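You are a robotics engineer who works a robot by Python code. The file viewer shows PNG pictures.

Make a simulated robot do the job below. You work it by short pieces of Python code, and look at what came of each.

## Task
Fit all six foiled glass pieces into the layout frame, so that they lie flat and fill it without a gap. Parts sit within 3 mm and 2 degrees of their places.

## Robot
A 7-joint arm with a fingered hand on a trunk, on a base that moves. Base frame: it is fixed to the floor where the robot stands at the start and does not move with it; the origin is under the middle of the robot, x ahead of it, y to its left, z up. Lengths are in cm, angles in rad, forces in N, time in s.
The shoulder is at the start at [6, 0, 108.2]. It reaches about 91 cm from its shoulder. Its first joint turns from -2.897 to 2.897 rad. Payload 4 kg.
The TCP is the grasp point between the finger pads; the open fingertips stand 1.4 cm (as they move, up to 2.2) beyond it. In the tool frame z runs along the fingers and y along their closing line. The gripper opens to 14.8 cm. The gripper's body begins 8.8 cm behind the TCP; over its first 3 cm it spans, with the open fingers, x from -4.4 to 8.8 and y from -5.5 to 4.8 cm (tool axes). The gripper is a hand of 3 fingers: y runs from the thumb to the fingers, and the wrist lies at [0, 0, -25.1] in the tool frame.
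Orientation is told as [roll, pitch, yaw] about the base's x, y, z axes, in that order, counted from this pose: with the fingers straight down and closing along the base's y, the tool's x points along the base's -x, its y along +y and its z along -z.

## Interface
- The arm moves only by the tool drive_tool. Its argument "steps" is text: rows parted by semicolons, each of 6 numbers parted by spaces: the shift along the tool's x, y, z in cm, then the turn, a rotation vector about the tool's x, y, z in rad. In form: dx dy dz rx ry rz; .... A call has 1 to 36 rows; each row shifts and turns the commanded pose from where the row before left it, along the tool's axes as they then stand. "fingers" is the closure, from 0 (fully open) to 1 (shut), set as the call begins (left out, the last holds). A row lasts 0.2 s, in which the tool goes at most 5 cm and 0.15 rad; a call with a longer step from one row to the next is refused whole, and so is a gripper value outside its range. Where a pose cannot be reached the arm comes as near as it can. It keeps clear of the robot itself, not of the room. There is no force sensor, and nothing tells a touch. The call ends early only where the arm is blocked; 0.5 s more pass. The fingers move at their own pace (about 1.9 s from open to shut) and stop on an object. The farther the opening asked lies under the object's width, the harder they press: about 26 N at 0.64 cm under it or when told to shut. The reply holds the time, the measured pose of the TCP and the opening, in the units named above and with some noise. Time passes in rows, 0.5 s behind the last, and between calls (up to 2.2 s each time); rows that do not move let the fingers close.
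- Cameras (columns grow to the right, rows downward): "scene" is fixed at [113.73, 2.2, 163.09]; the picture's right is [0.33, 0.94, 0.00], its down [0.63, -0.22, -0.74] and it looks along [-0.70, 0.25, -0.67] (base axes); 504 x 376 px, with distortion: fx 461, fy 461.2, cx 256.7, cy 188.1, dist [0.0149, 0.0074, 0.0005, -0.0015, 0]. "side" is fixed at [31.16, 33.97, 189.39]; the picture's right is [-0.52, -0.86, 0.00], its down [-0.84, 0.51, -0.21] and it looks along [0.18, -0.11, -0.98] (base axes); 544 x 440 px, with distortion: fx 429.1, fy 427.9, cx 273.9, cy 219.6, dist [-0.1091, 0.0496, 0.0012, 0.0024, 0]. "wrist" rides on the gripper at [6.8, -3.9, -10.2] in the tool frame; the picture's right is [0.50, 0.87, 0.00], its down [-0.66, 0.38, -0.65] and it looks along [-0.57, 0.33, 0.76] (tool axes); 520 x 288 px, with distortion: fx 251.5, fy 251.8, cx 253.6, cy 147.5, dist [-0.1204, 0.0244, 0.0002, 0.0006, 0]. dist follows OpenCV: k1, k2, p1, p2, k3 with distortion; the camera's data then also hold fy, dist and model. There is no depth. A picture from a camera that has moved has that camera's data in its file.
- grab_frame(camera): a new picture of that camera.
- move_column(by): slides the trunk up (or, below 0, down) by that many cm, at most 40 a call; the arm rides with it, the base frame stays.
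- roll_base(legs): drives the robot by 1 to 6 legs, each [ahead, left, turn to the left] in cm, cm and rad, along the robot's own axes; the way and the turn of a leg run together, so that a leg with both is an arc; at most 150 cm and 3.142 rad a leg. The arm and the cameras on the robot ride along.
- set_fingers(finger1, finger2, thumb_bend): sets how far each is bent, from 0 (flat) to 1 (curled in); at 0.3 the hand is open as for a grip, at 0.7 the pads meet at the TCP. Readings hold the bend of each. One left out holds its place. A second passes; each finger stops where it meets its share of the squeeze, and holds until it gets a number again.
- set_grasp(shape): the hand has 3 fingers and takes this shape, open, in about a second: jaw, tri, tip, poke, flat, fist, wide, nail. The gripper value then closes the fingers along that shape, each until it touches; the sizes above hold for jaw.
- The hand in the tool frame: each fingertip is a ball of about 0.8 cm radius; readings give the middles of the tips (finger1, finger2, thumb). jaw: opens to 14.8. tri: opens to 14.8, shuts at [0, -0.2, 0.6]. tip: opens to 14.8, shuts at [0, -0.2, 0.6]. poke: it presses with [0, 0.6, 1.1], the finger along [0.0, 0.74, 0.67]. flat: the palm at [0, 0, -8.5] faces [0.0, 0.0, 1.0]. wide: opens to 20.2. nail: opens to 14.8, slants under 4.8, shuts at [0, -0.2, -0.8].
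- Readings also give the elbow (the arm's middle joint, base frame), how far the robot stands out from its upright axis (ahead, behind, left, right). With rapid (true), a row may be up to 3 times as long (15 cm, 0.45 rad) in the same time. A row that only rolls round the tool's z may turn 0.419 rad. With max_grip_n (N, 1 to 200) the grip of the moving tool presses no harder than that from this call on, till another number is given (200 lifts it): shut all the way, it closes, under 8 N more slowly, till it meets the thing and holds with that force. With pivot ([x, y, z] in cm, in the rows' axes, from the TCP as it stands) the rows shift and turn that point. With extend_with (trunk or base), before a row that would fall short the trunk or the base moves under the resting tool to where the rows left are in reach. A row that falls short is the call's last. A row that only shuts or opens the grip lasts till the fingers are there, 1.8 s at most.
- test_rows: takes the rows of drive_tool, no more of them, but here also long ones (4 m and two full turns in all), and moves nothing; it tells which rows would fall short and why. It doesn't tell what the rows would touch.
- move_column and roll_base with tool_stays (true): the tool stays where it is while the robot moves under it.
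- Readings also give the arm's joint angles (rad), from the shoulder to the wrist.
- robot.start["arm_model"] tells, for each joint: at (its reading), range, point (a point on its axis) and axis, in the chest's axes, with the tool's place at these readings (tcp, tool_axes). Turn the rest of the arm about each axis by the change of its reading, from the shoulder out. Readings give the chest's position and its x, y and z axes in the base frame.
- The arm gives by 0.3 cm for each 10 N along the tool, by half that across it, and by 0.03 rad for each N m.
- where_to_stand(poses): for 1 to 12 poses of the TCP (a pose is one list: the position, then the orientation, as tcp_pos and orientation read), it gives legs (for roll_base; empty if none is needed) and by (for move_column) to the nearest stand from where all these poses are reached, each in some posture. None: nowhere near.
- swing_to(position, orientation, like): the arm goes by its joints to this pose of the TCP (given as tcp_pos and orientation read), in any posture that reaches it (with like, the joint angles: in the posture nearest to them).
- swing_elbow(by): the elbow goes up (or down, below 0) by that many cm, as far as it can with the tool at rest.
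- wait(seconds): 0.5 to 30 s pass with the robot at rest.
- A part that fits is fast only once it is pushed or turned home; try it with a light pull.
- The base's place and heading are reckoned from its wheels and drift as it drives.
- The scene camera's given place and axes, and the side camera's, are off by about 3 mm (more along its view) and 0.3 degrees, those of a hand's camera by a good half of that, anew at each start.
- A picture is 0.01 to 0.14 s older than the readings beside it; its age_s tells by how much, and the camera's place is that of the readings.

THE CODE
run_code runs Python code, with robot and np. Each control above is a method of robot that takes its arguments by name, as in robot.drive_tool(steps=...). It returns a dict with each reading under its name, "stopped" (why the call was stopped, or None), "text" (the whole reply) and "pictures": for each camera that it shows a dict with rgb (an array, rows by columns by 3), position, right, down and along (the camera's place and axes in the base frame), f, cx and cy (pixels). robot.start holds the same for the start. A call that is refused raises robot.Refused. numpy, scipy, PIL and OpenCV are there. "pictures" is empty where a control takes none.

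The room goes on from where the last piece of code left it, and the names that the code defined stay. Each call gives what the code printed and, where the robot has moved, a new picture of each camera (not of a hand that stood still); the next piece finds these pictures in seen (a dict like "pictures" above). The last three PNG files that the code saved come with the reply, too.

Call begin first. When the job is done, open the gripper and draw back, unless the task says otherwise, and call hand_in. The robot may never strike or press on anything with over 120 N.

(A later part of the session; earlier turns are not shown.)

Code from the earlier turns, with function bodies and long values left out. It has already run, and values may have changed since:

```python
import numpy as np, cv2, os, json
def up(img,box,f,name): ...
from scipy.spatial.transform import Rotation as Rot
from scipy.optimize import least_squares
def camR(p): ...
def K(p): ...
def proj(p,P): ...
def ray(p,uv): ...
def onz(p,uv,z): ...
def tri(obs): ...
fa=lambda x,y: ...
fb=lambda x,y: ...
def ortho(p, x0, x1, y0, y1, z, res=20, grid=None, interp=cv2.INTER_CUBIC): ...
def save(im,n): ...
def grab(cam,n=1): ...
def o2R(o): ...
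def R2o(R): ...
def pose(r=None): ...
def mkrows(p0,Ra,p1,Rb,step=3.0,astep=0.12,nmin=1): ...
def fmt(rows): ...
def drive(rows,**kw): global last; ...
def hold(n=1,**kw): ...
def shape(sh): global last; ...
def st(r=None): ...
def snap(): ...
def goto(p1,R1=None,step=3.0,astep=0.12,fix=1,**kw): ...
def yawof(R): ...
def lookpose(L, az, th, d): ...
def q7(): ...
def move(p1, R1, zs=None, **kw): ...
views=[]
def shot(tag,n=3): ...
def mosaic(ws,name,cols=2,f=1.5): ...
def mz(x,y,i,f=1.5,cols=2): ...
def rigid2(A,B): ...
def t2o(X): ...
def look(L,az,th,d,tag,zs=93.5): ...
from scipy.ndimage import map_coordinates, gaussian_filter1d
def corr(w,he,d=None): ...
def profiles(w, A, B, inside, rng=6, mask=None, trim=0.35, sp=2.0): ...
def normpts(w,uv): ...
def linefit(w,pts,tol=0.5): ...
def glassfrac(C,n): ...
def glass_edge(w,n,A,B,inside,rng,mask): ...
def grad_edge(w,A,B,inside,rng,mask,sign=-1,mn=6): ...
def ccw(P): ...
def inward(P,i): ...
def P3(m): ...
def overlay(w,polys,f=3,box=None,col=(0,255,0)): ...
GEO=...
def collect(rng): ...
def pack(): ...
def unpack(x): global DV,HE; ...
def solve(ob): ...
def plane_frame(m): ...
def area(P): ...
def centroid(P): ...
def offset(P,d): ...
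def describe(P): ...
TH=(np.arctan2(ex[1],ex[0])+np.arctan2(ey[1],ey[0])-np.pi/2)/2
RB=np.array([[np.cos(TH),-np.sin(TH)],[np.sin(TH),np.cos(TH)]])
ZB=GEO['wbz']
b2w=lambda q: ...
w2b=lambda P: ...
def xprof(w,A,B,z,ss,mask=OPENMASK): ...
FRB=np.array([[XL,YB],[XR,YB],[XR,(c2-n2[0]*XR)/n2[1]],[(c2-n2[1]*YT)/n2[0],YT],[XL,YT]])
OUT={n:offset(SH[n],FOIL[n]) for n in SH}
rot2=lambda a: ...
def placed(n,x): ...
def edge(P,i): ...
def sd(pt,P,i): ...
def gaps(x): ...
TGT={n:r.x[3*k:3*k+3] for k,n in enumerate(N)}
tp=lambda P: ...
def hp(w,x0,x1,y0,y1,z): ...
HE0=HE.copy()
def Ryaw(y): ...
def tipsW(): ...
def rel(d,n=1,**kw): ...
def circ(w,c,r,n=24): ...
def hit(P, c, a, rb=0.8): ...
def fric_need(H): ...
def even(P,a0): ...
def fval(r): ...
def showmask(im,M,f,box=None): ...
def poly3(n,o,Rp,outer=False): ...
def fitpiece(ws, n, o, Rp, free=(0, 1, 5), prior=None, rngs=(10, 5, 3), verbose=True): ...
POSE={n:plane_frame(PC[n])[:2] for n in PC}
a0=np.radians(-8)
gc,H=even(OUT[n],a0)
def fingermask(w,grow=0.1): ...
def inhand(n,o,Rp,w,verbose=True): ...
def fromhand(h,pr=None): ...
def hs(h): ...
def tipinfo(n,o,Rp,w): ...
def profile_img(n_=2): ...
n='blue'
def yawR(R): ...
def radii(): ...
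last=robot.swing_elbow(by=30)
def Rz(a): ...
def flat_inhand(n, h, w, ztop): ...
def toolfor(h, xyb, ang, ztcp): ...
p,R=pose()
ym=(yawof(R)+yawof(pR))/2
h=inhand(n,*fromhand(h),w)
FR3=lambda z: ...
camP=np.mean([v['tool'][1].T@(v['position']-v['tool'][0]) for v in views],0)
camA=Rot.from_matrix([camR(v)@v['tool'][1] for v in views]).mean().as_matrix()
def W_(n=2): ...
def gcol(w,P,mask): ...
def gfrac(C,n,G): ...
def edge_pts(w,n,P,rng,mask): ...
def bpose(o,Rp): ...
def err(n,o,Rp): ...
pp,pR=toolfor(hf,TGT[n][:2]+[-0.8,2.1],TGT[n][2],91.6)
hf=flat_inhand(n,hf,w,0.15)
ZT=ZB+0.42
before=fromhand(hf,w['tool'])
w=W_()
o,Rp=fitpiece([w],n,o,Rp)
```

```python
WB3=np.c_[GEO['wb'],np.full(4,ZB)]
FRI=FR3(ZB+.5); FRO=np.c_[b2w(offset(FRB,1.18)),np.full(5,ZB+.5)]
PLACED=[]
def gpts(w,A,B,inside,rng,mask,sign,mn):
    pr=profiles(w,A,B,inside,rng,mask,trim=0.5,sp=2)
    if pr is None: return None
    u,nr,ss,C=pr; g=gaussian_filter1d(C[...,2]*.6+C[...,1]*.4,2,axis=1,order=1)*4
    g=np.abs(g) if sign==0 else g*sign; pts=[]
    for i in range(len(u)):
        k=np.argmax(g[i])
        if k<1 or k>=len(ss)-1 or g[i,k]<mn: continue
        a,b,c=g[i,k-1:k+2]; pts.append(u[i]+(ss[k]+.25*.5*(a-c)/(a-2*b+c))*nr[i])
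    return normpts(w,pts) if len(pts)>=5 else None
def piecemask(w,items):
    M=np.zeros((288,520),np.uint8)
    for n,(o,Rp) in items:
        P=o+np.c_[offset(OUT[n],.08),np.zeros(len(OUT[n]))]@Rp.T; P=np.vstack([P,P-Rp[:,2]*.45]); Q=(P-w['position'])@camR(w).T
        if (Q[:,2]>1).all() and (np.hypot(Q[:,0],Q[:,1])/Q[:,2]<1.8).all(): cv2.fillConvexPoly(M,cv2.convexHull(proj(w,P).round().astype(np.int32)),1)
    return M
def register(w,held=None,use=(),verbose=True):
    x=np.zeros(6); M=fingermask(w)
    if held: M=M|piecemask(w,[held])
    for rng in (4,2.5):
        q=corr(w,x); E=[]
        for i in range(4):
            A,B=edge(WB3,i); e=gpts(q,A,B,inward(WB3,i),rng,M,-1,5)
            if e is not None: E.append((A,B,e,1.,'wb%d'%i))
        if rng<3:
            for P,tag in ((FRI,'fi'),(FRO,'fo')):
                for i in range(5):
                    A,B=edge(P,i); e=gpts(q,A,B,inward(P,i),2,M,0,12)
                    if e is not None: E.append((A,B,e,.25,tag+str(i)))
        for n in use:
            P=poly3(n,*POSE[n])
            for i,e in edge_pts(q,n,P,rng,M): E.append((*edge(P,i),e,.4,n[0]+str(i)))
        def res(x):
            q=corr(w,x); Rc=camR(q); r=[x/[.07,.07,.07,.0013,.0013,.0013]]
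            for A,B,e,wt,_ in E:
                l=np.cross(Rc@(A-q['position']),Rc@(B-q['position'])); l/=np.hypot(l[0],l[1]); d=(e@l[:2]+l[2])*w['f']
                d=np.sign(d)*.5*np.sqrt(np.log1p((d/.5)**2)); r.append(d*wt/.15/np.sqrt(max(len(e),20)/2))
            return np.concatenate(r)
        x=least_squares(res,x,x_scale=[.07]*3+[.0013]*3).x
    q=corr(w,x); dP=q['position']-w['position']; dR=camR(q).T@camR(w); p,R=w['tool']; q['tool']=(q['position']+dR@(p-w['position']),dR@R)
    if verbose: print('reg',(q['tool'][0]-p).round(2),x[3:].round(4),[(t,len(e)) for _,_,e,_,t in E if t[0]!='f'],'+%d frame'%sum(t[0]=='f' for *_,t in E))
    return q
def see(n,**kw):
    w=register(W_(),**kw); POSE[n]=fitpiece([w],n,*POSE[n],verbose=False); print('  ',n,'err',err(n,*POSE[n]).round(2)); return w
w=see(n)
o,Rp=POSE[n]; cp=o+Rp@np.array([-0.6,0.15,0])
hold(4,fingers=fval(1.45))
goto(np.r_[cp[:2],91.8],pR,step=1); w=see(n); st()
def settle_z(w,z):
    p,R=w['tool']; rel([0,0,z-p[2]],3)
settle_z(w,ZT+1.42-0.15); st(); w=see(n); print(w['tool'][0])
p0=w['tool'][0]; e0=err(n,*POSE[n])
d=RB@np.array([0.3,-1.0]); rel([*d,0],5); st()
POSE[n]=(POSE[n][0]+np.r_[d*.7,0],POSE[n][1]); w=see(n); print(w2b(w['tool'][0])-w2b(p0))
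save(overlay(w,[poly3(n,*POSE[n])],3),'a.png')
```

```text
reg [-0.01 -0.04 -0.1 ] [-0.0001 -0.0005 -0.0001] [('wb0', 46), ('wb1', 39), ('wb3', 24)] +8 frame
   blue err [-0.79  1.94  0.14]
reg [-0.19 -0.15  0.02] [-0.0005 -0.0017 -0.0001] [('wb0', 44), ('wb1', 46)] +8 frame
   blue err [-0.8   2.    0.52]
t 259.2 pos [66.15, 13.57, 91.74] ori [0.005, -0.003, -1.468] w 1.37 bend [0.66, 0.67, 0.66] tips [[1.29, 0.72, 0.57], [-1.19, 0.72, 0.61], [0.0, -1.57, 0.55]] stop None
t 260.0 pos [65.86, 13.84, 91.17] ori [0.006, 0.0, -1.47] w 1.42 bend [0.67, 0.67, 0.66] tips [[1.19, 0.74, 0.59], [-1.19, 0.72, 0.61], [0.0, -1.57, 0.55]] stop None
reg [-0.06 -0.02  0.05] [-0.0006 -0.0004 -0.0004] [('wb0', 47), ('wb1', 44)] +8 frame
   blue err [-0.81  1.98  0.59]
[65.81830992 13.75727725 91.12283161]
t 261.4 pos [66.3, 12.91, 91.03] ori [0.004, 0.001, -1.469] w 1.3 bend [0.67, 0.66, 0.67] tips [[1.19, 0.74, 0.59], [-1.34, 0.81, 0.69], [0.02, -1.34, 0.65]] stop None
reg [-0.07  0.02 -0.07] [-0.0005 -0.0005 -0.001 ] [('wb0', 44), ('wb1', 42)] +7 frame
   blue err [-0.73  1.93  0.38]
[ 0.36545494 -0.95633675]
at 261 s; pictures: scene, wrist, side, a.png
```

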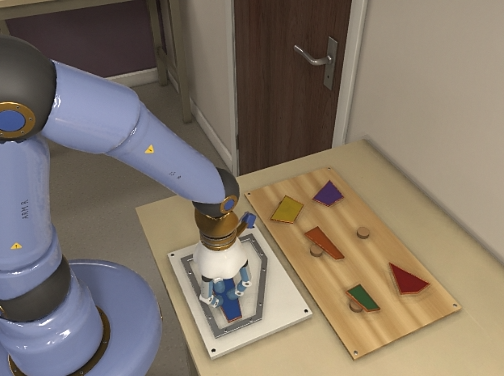

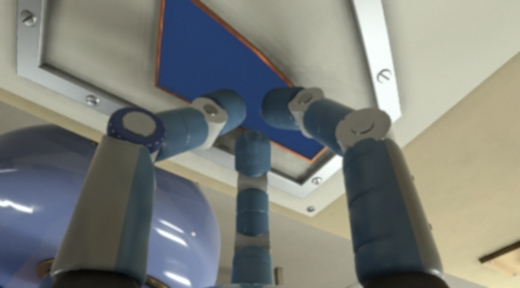

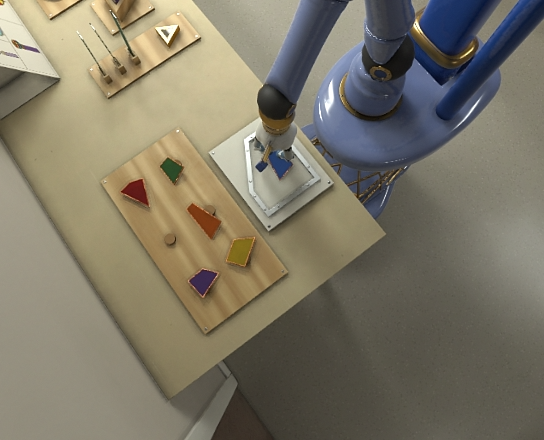

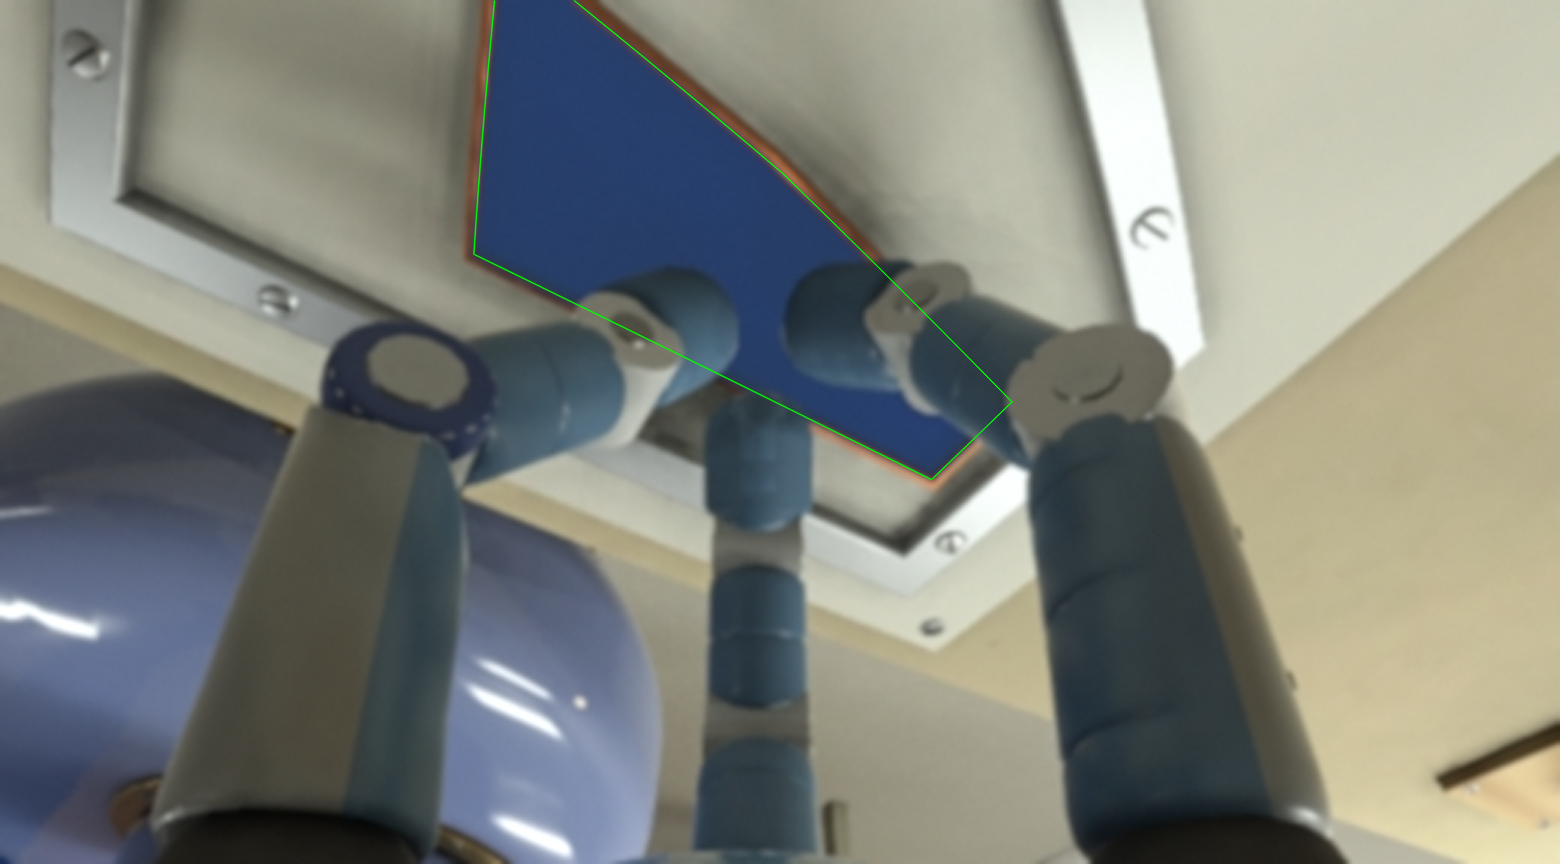

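```python
rel([0,0,1.5],3); hold(4,fingers=fval(3.75))
o,Rp=POSE[n]; gp=o+Rp@np.r_[gc,0]; gR=Ryaw(a0+np.pi/2+yawR(Rp))
goto(np.r_[gp[:2],91.8],gR,step=1); w=see(n)
def servo(w,p1,R1=None,nmin=3):
    p,R=w['tool']; return drive(mkrows(p,R,np.array(p1,float),R if R1 is None else R1,1.0,.1,nmin))
o,Rp=POSE[n]; gp=o+Rp@np.r_[gc,0]
servo(w,np.r_[gp[:2],90.65],gR,4); w=see(n); print(w['tool'][0],gp); ws=[w]
hold(10,fingers=1.0,max_grip_n=3); hold(2); st(); w=see(n); ws.append(w); print(radii(),tipinfo(n,*POSE[n],w),w['tool'][0])
rel([0,0,0.5],4); st(); w=register(W_()); ws.append(w); o2,R2=fitpiece([w],n,*POSE[n],free=range(6),prior=[.3,.3,.3,.1,.1,.1]); print(radii(),tipinfo(n,o2,R2,w),w['tool'][0])
mosaic([x['rgb'][20:220,130:390] for x in ws],'a.png',2,3)
```

```text
reg [ 0.   -0.05  0.04] [-0.001  -0.0003  0.0004] [('wb0', 49), ('wb1', 35), ('wb3', 26)] +8 frame
   blue err [-0.79  1.91  0.12]
reg [-0.   -0.03  0.06] [-0.0002 -0.0002 -0.0007] [('wb0', 49), ('wb1', 33)] +8 frame
   blue err [-0.84  1.93  0.02]
[62.91574668 13.62194452 90.72321901] [62.95711039 13.47073281 89.62868228]
t 269.7 pos [62.99, 13.71, 90.69] ori [-0.003, 0.001, -1.461] w 4.24 bend [0.59, 0.59, 0.59] tips [[2.49, 1.42, 0.62], [-2.65, 1.41, 0.59], [0.03, -2.73, 0.55]] stop None
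reg [-0.11  0.   -0.03] [ 0.0002 -0.0006  0.0003] [('wb0', 49), ('wb1', 34)] +8 frame
   blue err [-0.71  1.98  0.01]
[2.87 3.   2.73] e4 out 0.31 up 0.54 | e1 out 0.40 up 0.56 | e0 out 0.14 up 0.61 [62.96389588 13.60777418 90.78616013]
t 270.8 pos [62.94, 13.54, 91.08] ori [0.0, 0.003, -1.458] w 4.12 bend [0.59, 0.59, 0.59] tips [[2.48, 1.25, 0.65], [-2.65, 1.41, 0.59], [-0.01, -2.61, 0.44]] stop None
reg [-0.04 -0.05 -0.01] [-0.0003  0.     -0.0008] [('wb0', 49), ('wb1', 36), ('wb3', 27)] +7 frame
blue fit [-0.163  0.255  0.854 -0.03   0.019  0.006 -2.349] med px 0.07 pts [[(0, 26), (1, 59), (2, 23), (3, 42), (4, 52)]]
[2.78 3.   2.61] e4 out -0.00 up 0.08 | e1 out 0.71 up -0.00 | e0 out -0.10 up 0.14 [63.04296311 13.5675191  91.16568247]
at 271 s; pictures: scene, wrist, side, a.png
```

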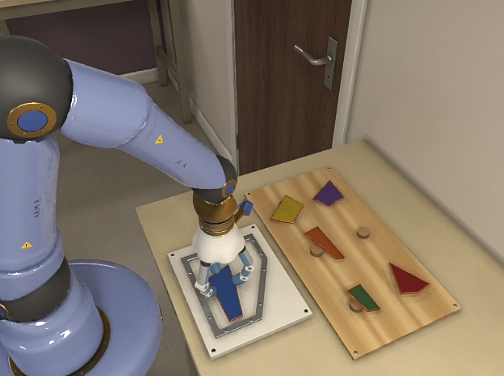

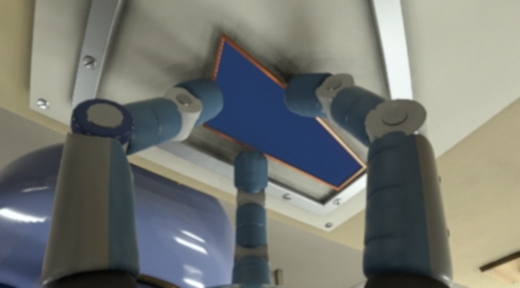

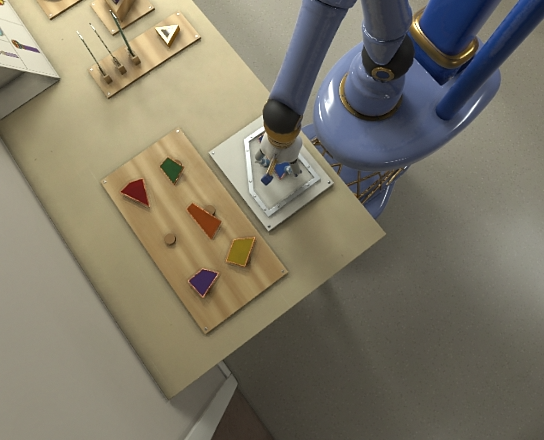

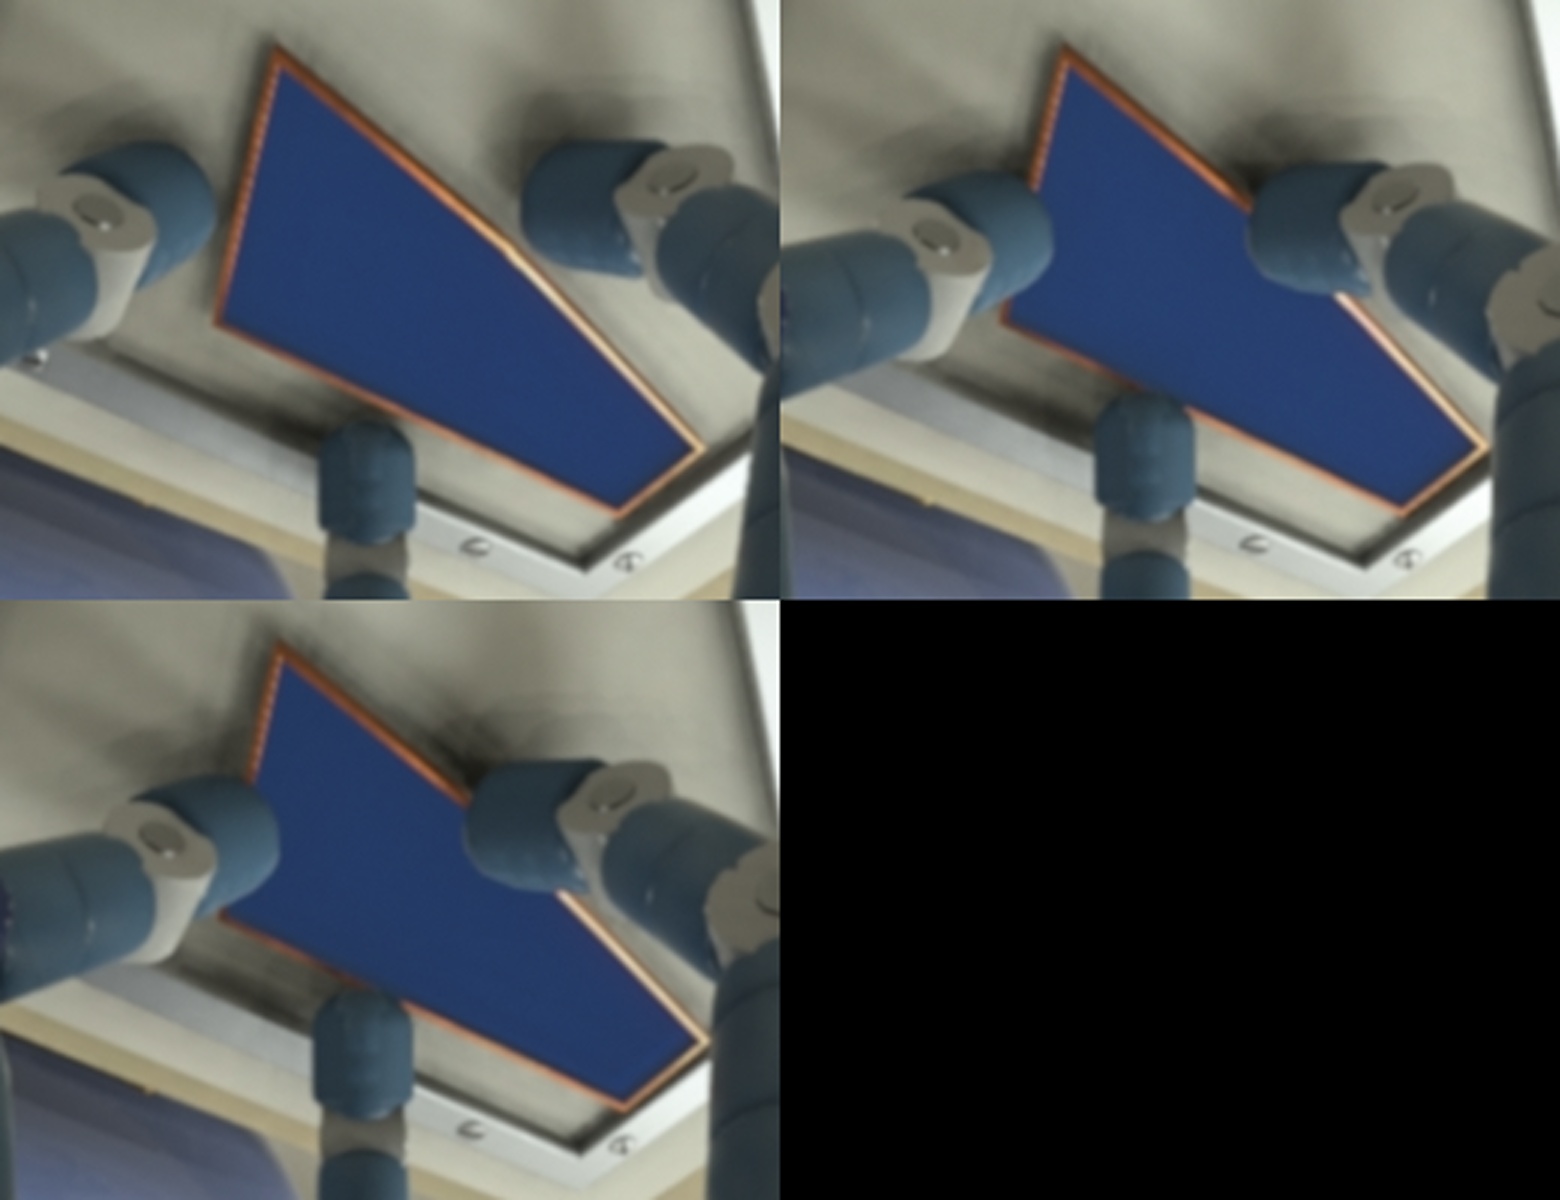

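```python
ws=[w]
h=(w['tool'][1].T@(POSE[n][0]+[0,0,.45]-w['tool'][0]),w['tool'][1].T@POSE[n][1])
for zt in (0.7,0.9,1.1): print(zt,hs(flat_inhand(n,h,w,zt)))
rel([0,0,1.0],4); st(); w=W_(); ws.append(w); hf=flat_inhand(n,h,w,1.0); print(radii(),hs(hf))
last=robot.wait(seconds=10); st(); w=W_(); ws.append(w); hf=flat_inhand(n,hf,w,1.0); print(radii(),hs(hf))
mosaic([x['rgb'][20:220,130:390] for x in ws],'a.png',2,3)
sc=grab('scene',3); up(sc['rgb'],(170,240,270,340),9,'b.png')
```

```text
blue fit [ 0.08   0.048  0.009 -2.13 ] med px 0.07 pts [[(0, 26), (1, 59), (3, 41), (4, 51)]]
0.7 in hand: [0.16 2.16 0.7 ] tilt/turn [98.3 -0.   0. ]
blue fit [ 0.016  0.059  0.009 -1.536] med px 0.07 pts [[(0, 25), (1, 59), (2, 23), (3, 43), (4, 51)]]
0.9 in hand: [0.06 2.2  0.9 ] tilt/turn [98.2 -0.   0. ]
blue fit [-0.038  0.067  0.009 -0.884] med px 0.12 pts [[(0, 25), (1, 60), (2, 22), (3, 42), (4, 51)]]
1.1 in hand: [-0.04  2.25  1.1 ] tilt/turn [98.2 -0.   0. ]
t 271.9 pos [62.97, 13.63, 92.14] ori [0.001, 0.003, -1.458] w 4.12 bend [0.59, 0.59, 0.59] tips [[2.48, 1.25, 0.65], [-2.65, 1.41, 0.59], [-0.01, -2.61, 0.44]] stop None
blue fit [-0.007  0.062  0.009 -1.15 ] med px 0.14 pts [[(0, 25), (1, 65), (2, 22), (3, 42), (4, 50)]]
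[2.78 3.   2.61] in hand: [0.01 2.23 1.  ] tilt/turn [98.3 -0.  -0. ]
t 281.9 pos [62.97, 13.63, 92.12] ori [0.0, 0.003, -1.458] w 4.12 bend [0.59, 0.59, 0.59] tips [[2.48, 1.25, 0.65], [-2.65, 1.41, 0.59], [-0.01, -2.61, 0.44]] stop None
blue fit [ 2.000e-03  0.000e+00  1.000e-03 -1.246e+00] med px 0.14 pts [[(0, 25), (1, 65), (2, 22), (3, 42), (4, 50)]]
[2.78 3.   2.61] in hand: [0.01 2.23 1.  ] tilt/turn [98.3 -0.  -0. ]
at 282 s; pictures: scene, wrist, side, a.png, b.png
```

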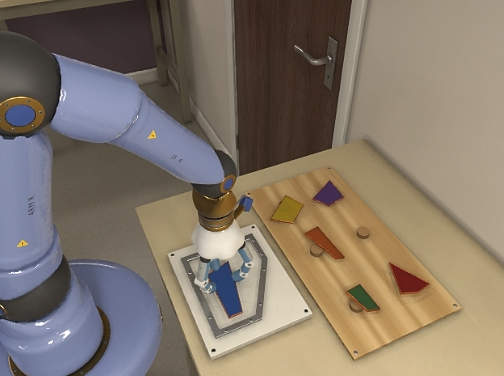

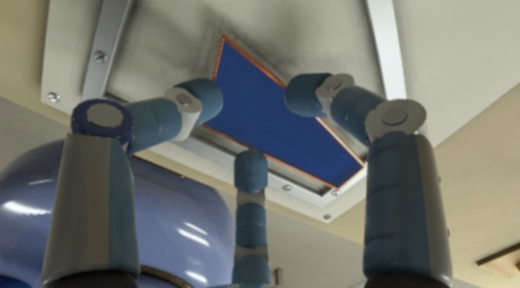

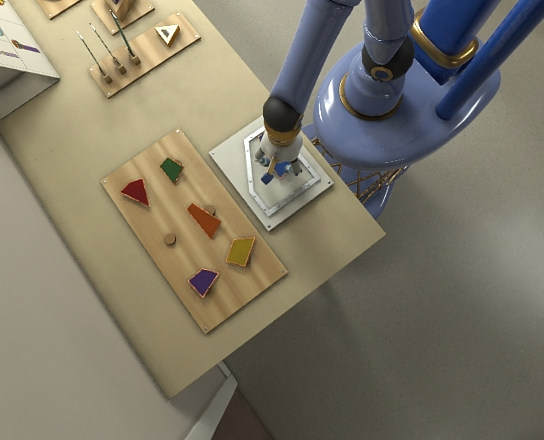

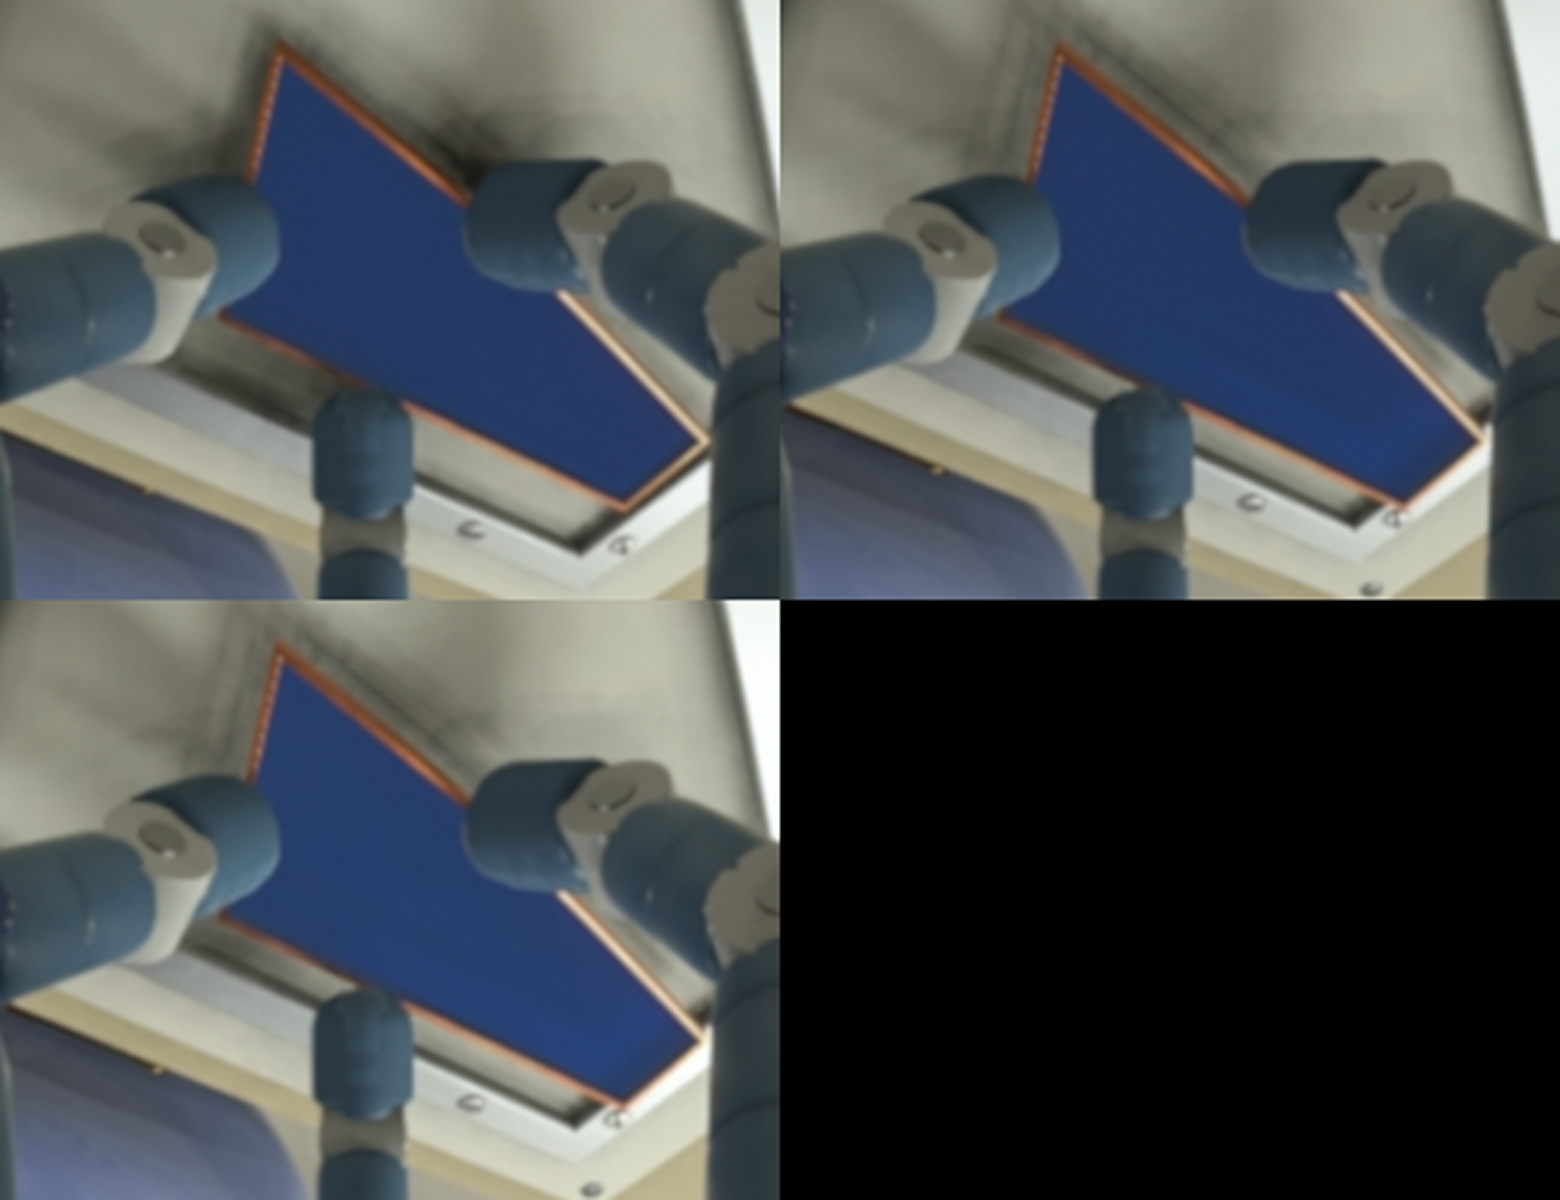

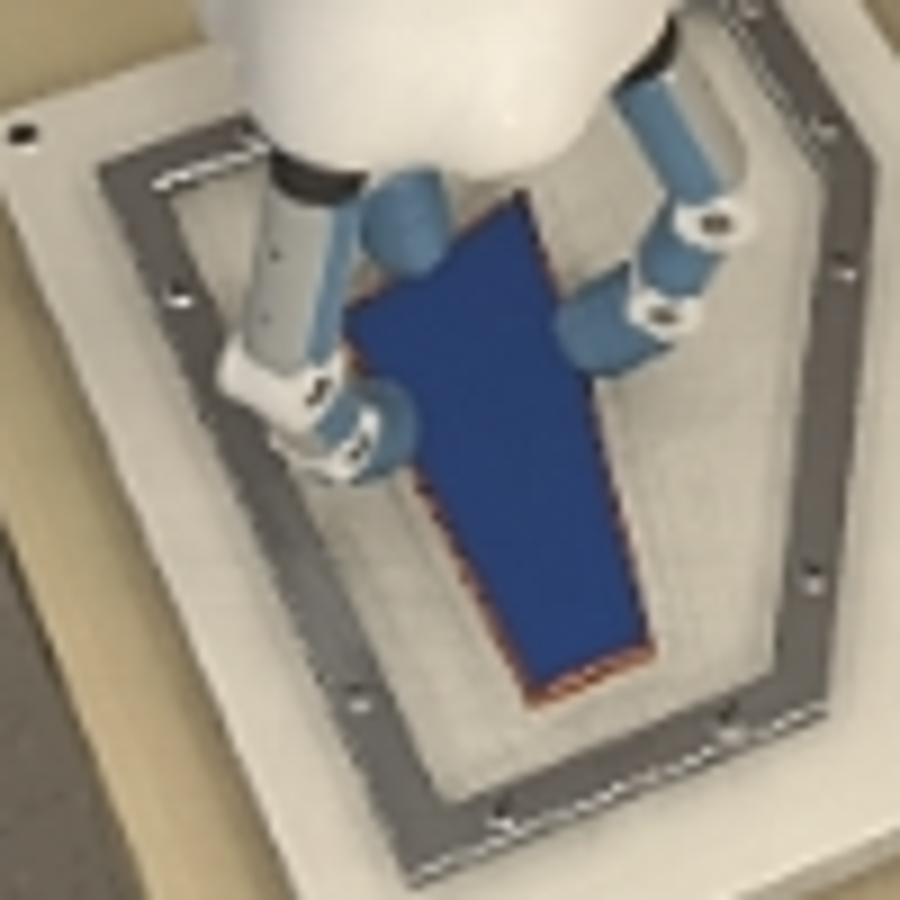

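```python
def align(n,hf,ztop,ztcp,off=(0,0),use=(),it=3,tol=0.035):
    for k in range(it+1):
        w=W_(); hf=flat_inhand(n,hf,w,ztop); w=register(w,held=(n,fromhand(hf,w['tool'])),use=use,verbose=False)
        cur=fromhand(hf,w['tool']); e=err(n,*cur); e[:2]-=off; p,R=w['tool']
        print('  align err',e.round(2),'z %.2f'%p[2],'tilt',np.degrees(R2o(R)[:2]).round(2),hs(hf))
        if k==it or (np.abs(e[:2]).max()<tol and abs(e[2])<0.2 and abs(p[2]-ztcp)<0.06): break
        pp,pR=toolfor(hf,TGT[n][:2]+off,TGT[n][2],ztcp); servo(w,pp,pR)
    return hf,w
def flat_inhand(n,h,w,ztop):
    p,R=w['tool']; o_,R_=fromhand(h,(p,R)); v=o_-w['position']; o_=w['position']+v*((p+R[:,2]*ztop-w['position'])@R[:,2])/(v@R[:,2])
    hR=np.diag([1,-1,-1.])@Rz(Rot.from_matrix(np.diag([1,-1,-1.])@h[1]).as_euler('ZYX')[0])
    o2,R2=fitpiece([w],n,o_,R@hR,verbose=False); return R.T@(o2-p),R.T@R2
hf,w=align(n,hf,1.1,91.6)
def outline3(n,o,Rp,dz=0): return poly3(n,o,Rp,True)+Rp[:,2]*dz
save(overlay(w,[outline3(n,*fromhand(hf,w['tool'])),FRI],3),'a.png')
```

```text
align err [-0.85  2.06  0.56] z 92.10 tilt [-0.04  0.02] in hand: [-0.04  2.25  1.1 ] tilt/turn [98.2  0.   0. ]
  align err [ 0.13 -0.09  0.2 ] z 91.61 tilt [-0.12  0.06] in hand: [-0.04  2.25  1.1 ] tilt/turn [98.3 -0.   0. ]
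  align err [-0.08  0.15  0.09] z 91.63 tilt [-0.09 -0.01] in hand: [-0.04  2.25  1.1 ] tilt/turn [98.3 -0.  -0. ]
  align err [ 0.08 -0.09  0.07] z 91.63 tilt [-0.11  0.02] in hand: [-0.04  2.25  1.1 ] tilt/turn [98.3  0.  -0. ]
at 285 s; pictures: scene, wrist, side, a.png
```

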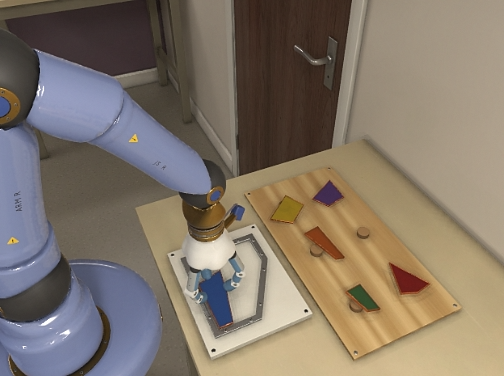

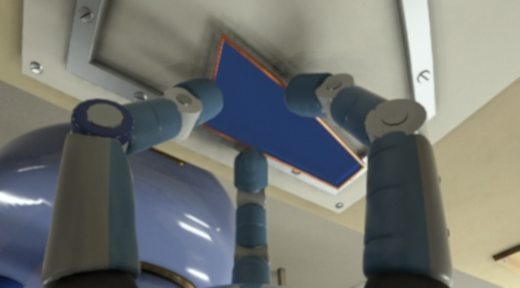

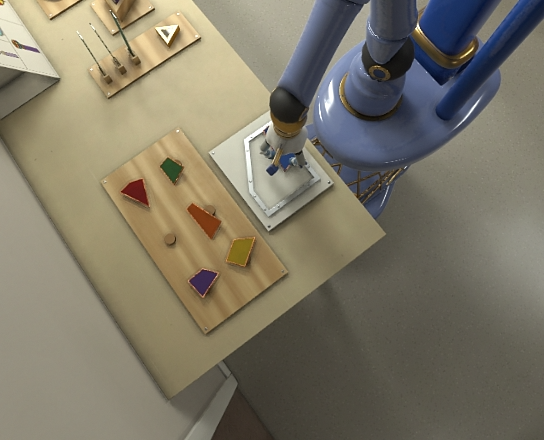

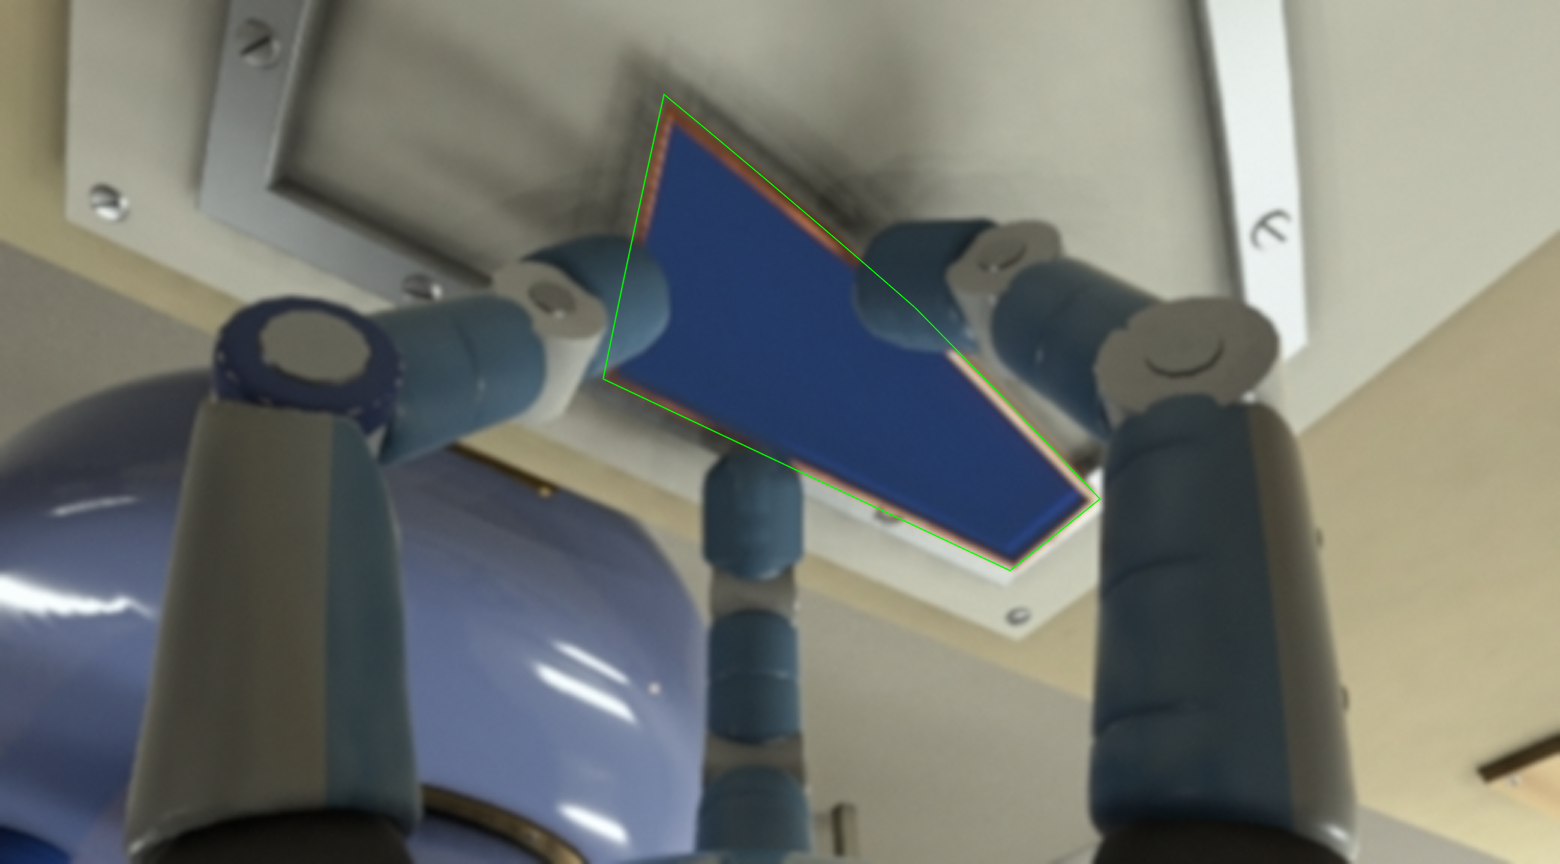

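```python
def align(n,hf,ztop,ztcp,off=(0,0),use=(),it=4,tol=0.04):
    off=np.array(off,float)
    for k in range(it+1):
        w=W_(); hf=flat_inhand(n,hf,w,ztop); w=register(w,held=(n,fromhand(hf,w['tool'])),use=use,verbose=False)
        cur=fromhand(hf,w['tool']); e=err(n,*cur); e[:2]-=off; p,R=w['tool']
        print('  align err',e.round(2),'z %.2f'%p[2],'tilt',np.degrees(R2o(R)[:2]).round(2),hs(hf))
        if k==it or (np.abs(e[:2]).max()<tol and abs(e[2])<0.25 and abs(p[2]-ztcp)<0.07): break
        pp,pR=toolfor(hf,TGT[n][:2]+off,TGT[n][2],ztcp)
        d=pp-p; m=np.linalg.norm(d[:2]); d[:2]*=max(0.5,1-0.1/max(m,1e-6))
        if abs(d[2])<0.15: d[2]*=.5
        servo(w,p+d,pR)
    return hf,w
hf,w=align(n,hf,1.1,91.22)
save(overlay(w,[outline3(n,*fromhand(hf,w['tool'])),FRI],3),'a.png')
```

```text
align err [ 0.08 -0.09  0.09] z 91.63 tilt [-0.11  0.03] in hand: [-0.04  2.25  1.1 ] tilt/turn [98.3 -0.   0. ]
  align err [ 0.05  0.02 -0.89] z 91.22 tilt [ 0.37 -0.16] in hand: [-0.02  2.22  1.1 ] tilt/turn [97.4 -0.   0. ]
  align err [-0.01  0.02 -0.46] z 91.12 tilt [-0.11  0.05] in hand: [0.02 2.24 1.1 ] tilt/turn [97.3  0.  -0. ]
  align err [-0.13  0.05 -0.65] z 91.22 tilt [-0.06  0.1 ] in hand: [0.08 2.17 1.1 ] tilt/turn [96.6  0.  -0. ]
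  align err [-0.13  0.08 -0.63] z 91.27 tilt [-0.12  0.19] in hand: [0.13 2.05 1.1 ] tilt/turn [96.1  0.  -0. ]
at 289 s; pictures: scene, wrist, side, a.png
```

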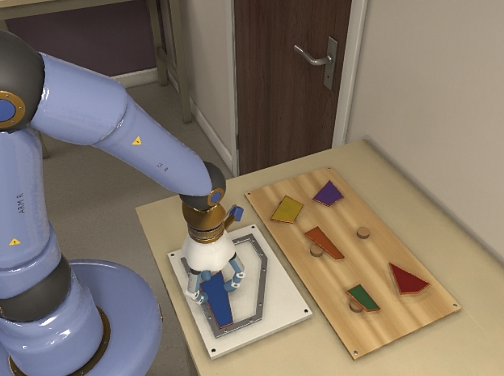

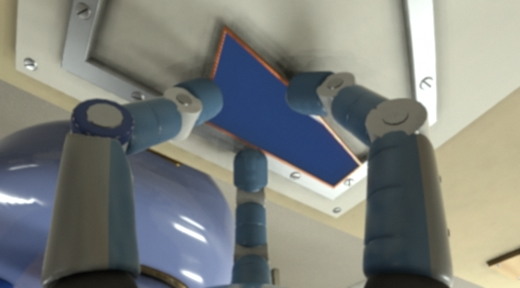

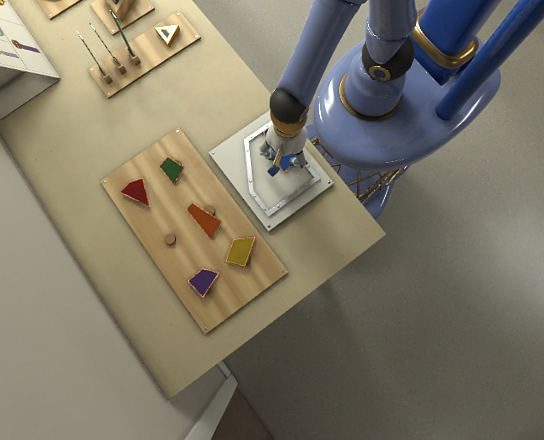

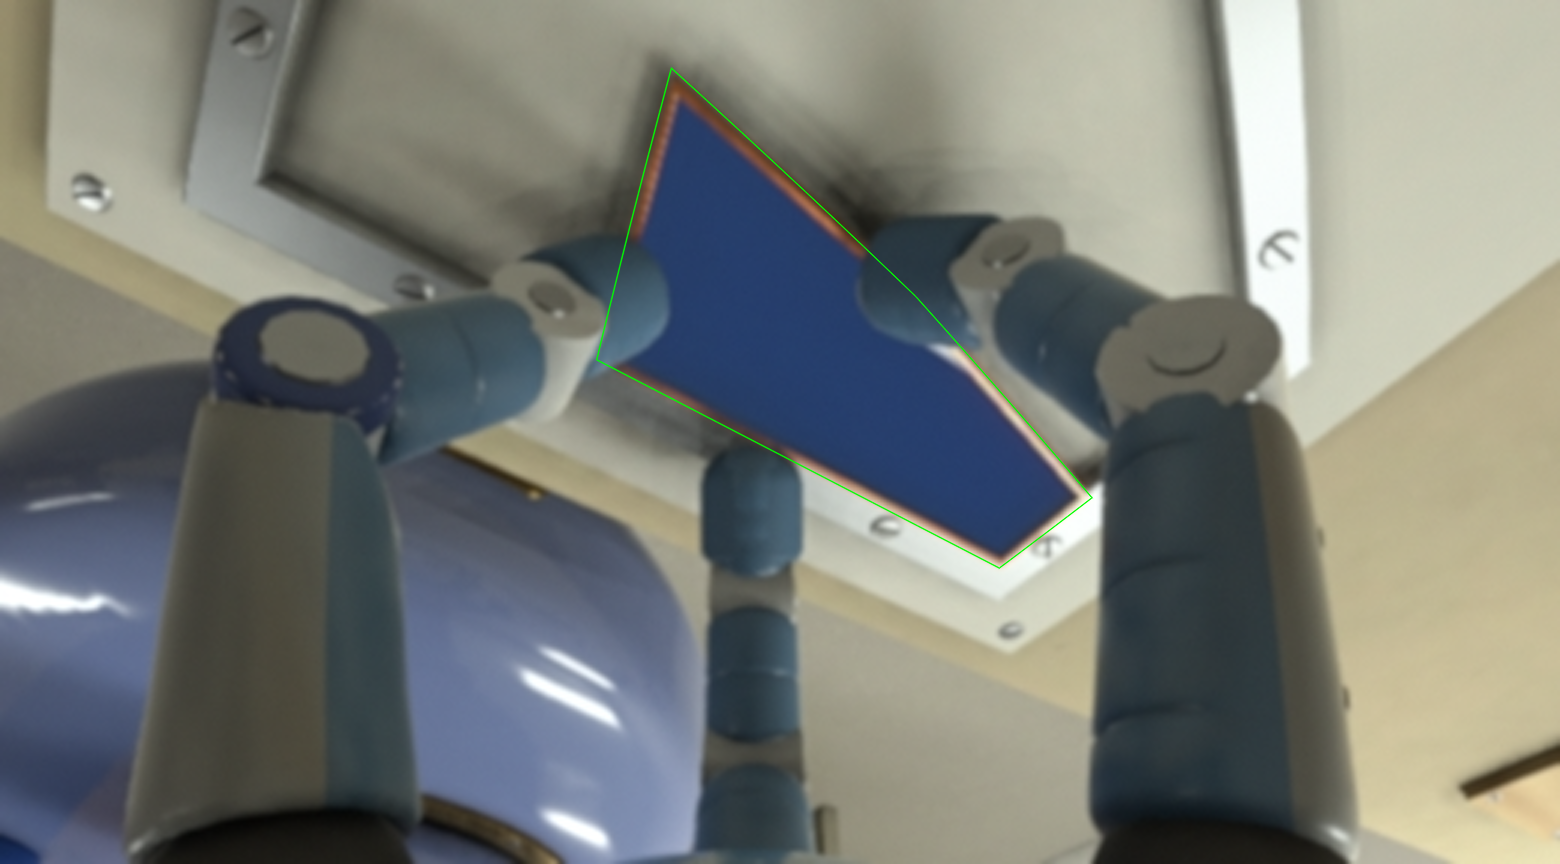

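```python
o2,R2=fitpiece([w],n,*fromhand(hf,w['tool']),free=range(6),prior=[.3,.3,.1,.1,.1,.1])
P=outline3(n,o2,R2); print(np.c_[w2b(P),P[:,2]-ZB].round(2)); print(FRB.round(2)); print(last['fingertips'],w['tool'][0])
print(placed(n,TGT[n]).round(2))
sc=grab('scene',3); up(sc['rgb'],(170,250,270,350),9,'b.png')
```

```text
blue fit [-7.700e-02  1.020e-01  2.310e-01 -4.000e-02  1.500e-02 -1.000e-03
 -2.187e+00] med px 0.09 pts [[(0, 31), (1, 58), (2, 23), (3, 38), (4, 56)]]
[[-3.59 -1.34  1.19]
 [-2.23 -6.54  1.35]
 [ 8.28 -6.65  1.15]
 [ 8.31 -3.83  1.04]
 [ 1.8  -2.27  1.12]]
[[-8.65 -6.89]
 [ 8.66 -6.89]
 [ 8.66  0.28]
 [-2.53  6.96]
 [-8.65  6.96]]
[[2.58, 1.28, 0.53], [-2.39, 1.29, 0.51], [-0.01, -2.61, 0.44]] [63.99142557 11.45683465 91.27060861]
[[-3.42 -1.6 ]
 [-2.   -6.78]
 [ 8.51 -6.76]
 [ 8.51 -3.94]
 [ 1.98 -2.46]]
at 289 s; pictures: b.png
```

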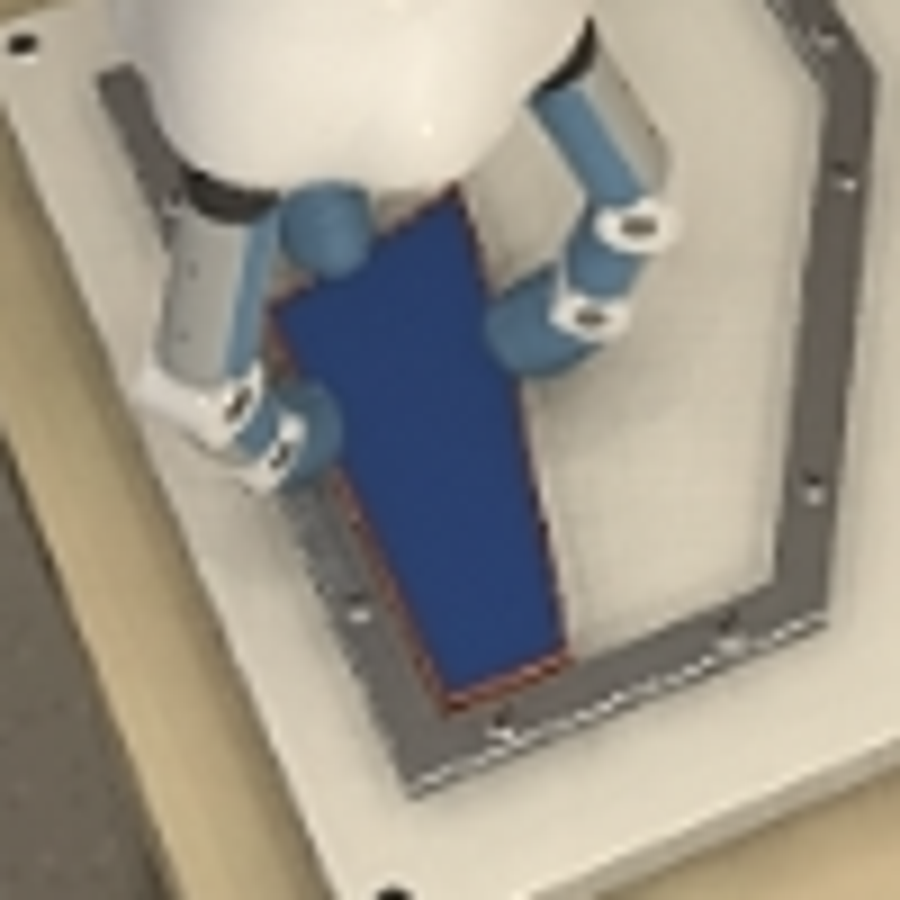

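```python
before=fromhand(hf,w['tool'])
hold(5,fingers=fval(3.5)); st(); rel([0,0,2.0],4)
POSE[n]=(np.r_[before[0][:2],ZT],Rz(yawR(before[1]))); w=see(n)
o2,R2=fitpiece([w],n,*POSE[n],free=range(6),prior=[.3,.3,.1,.1,.1,.1])
save(overlay(w,[outline3(n,*POSE[n]),FRI],3),'a.png')
sc=grab('scene',3); up(sc['rgb'],(170,250,270,350),9,'b.png')
```

```text
t 290.8 pos [64.11, 11.41, 91.3] ori [-0.003, 0.002, -1.442] w 5.37 bend [0.56, 0.55, 0.55] tips [[2.96, 1.72, 0.54], [-3.05, 1.69, 0.64], [0.05, -3.55, 0.6]] stop None
reg [-0.04 -0.04 -0.01] [-0.0002 -0.0003 -0.001 ] [('wb0', 46), ('wb1', 37), ('wb3', 14)] +8 frame
   blue err [ 0.   -0.04  0.03]
blue fit [-0.203  0.231  0.62  -0.033  0.03  -0.012 -2.27 ] med px 0.10 pts [[(0, 42), (1, 80), (2, 21), (3, 22), (4, 62)]]
at 292 s; pictures: scene, wrist, side, a.png, b.png
```

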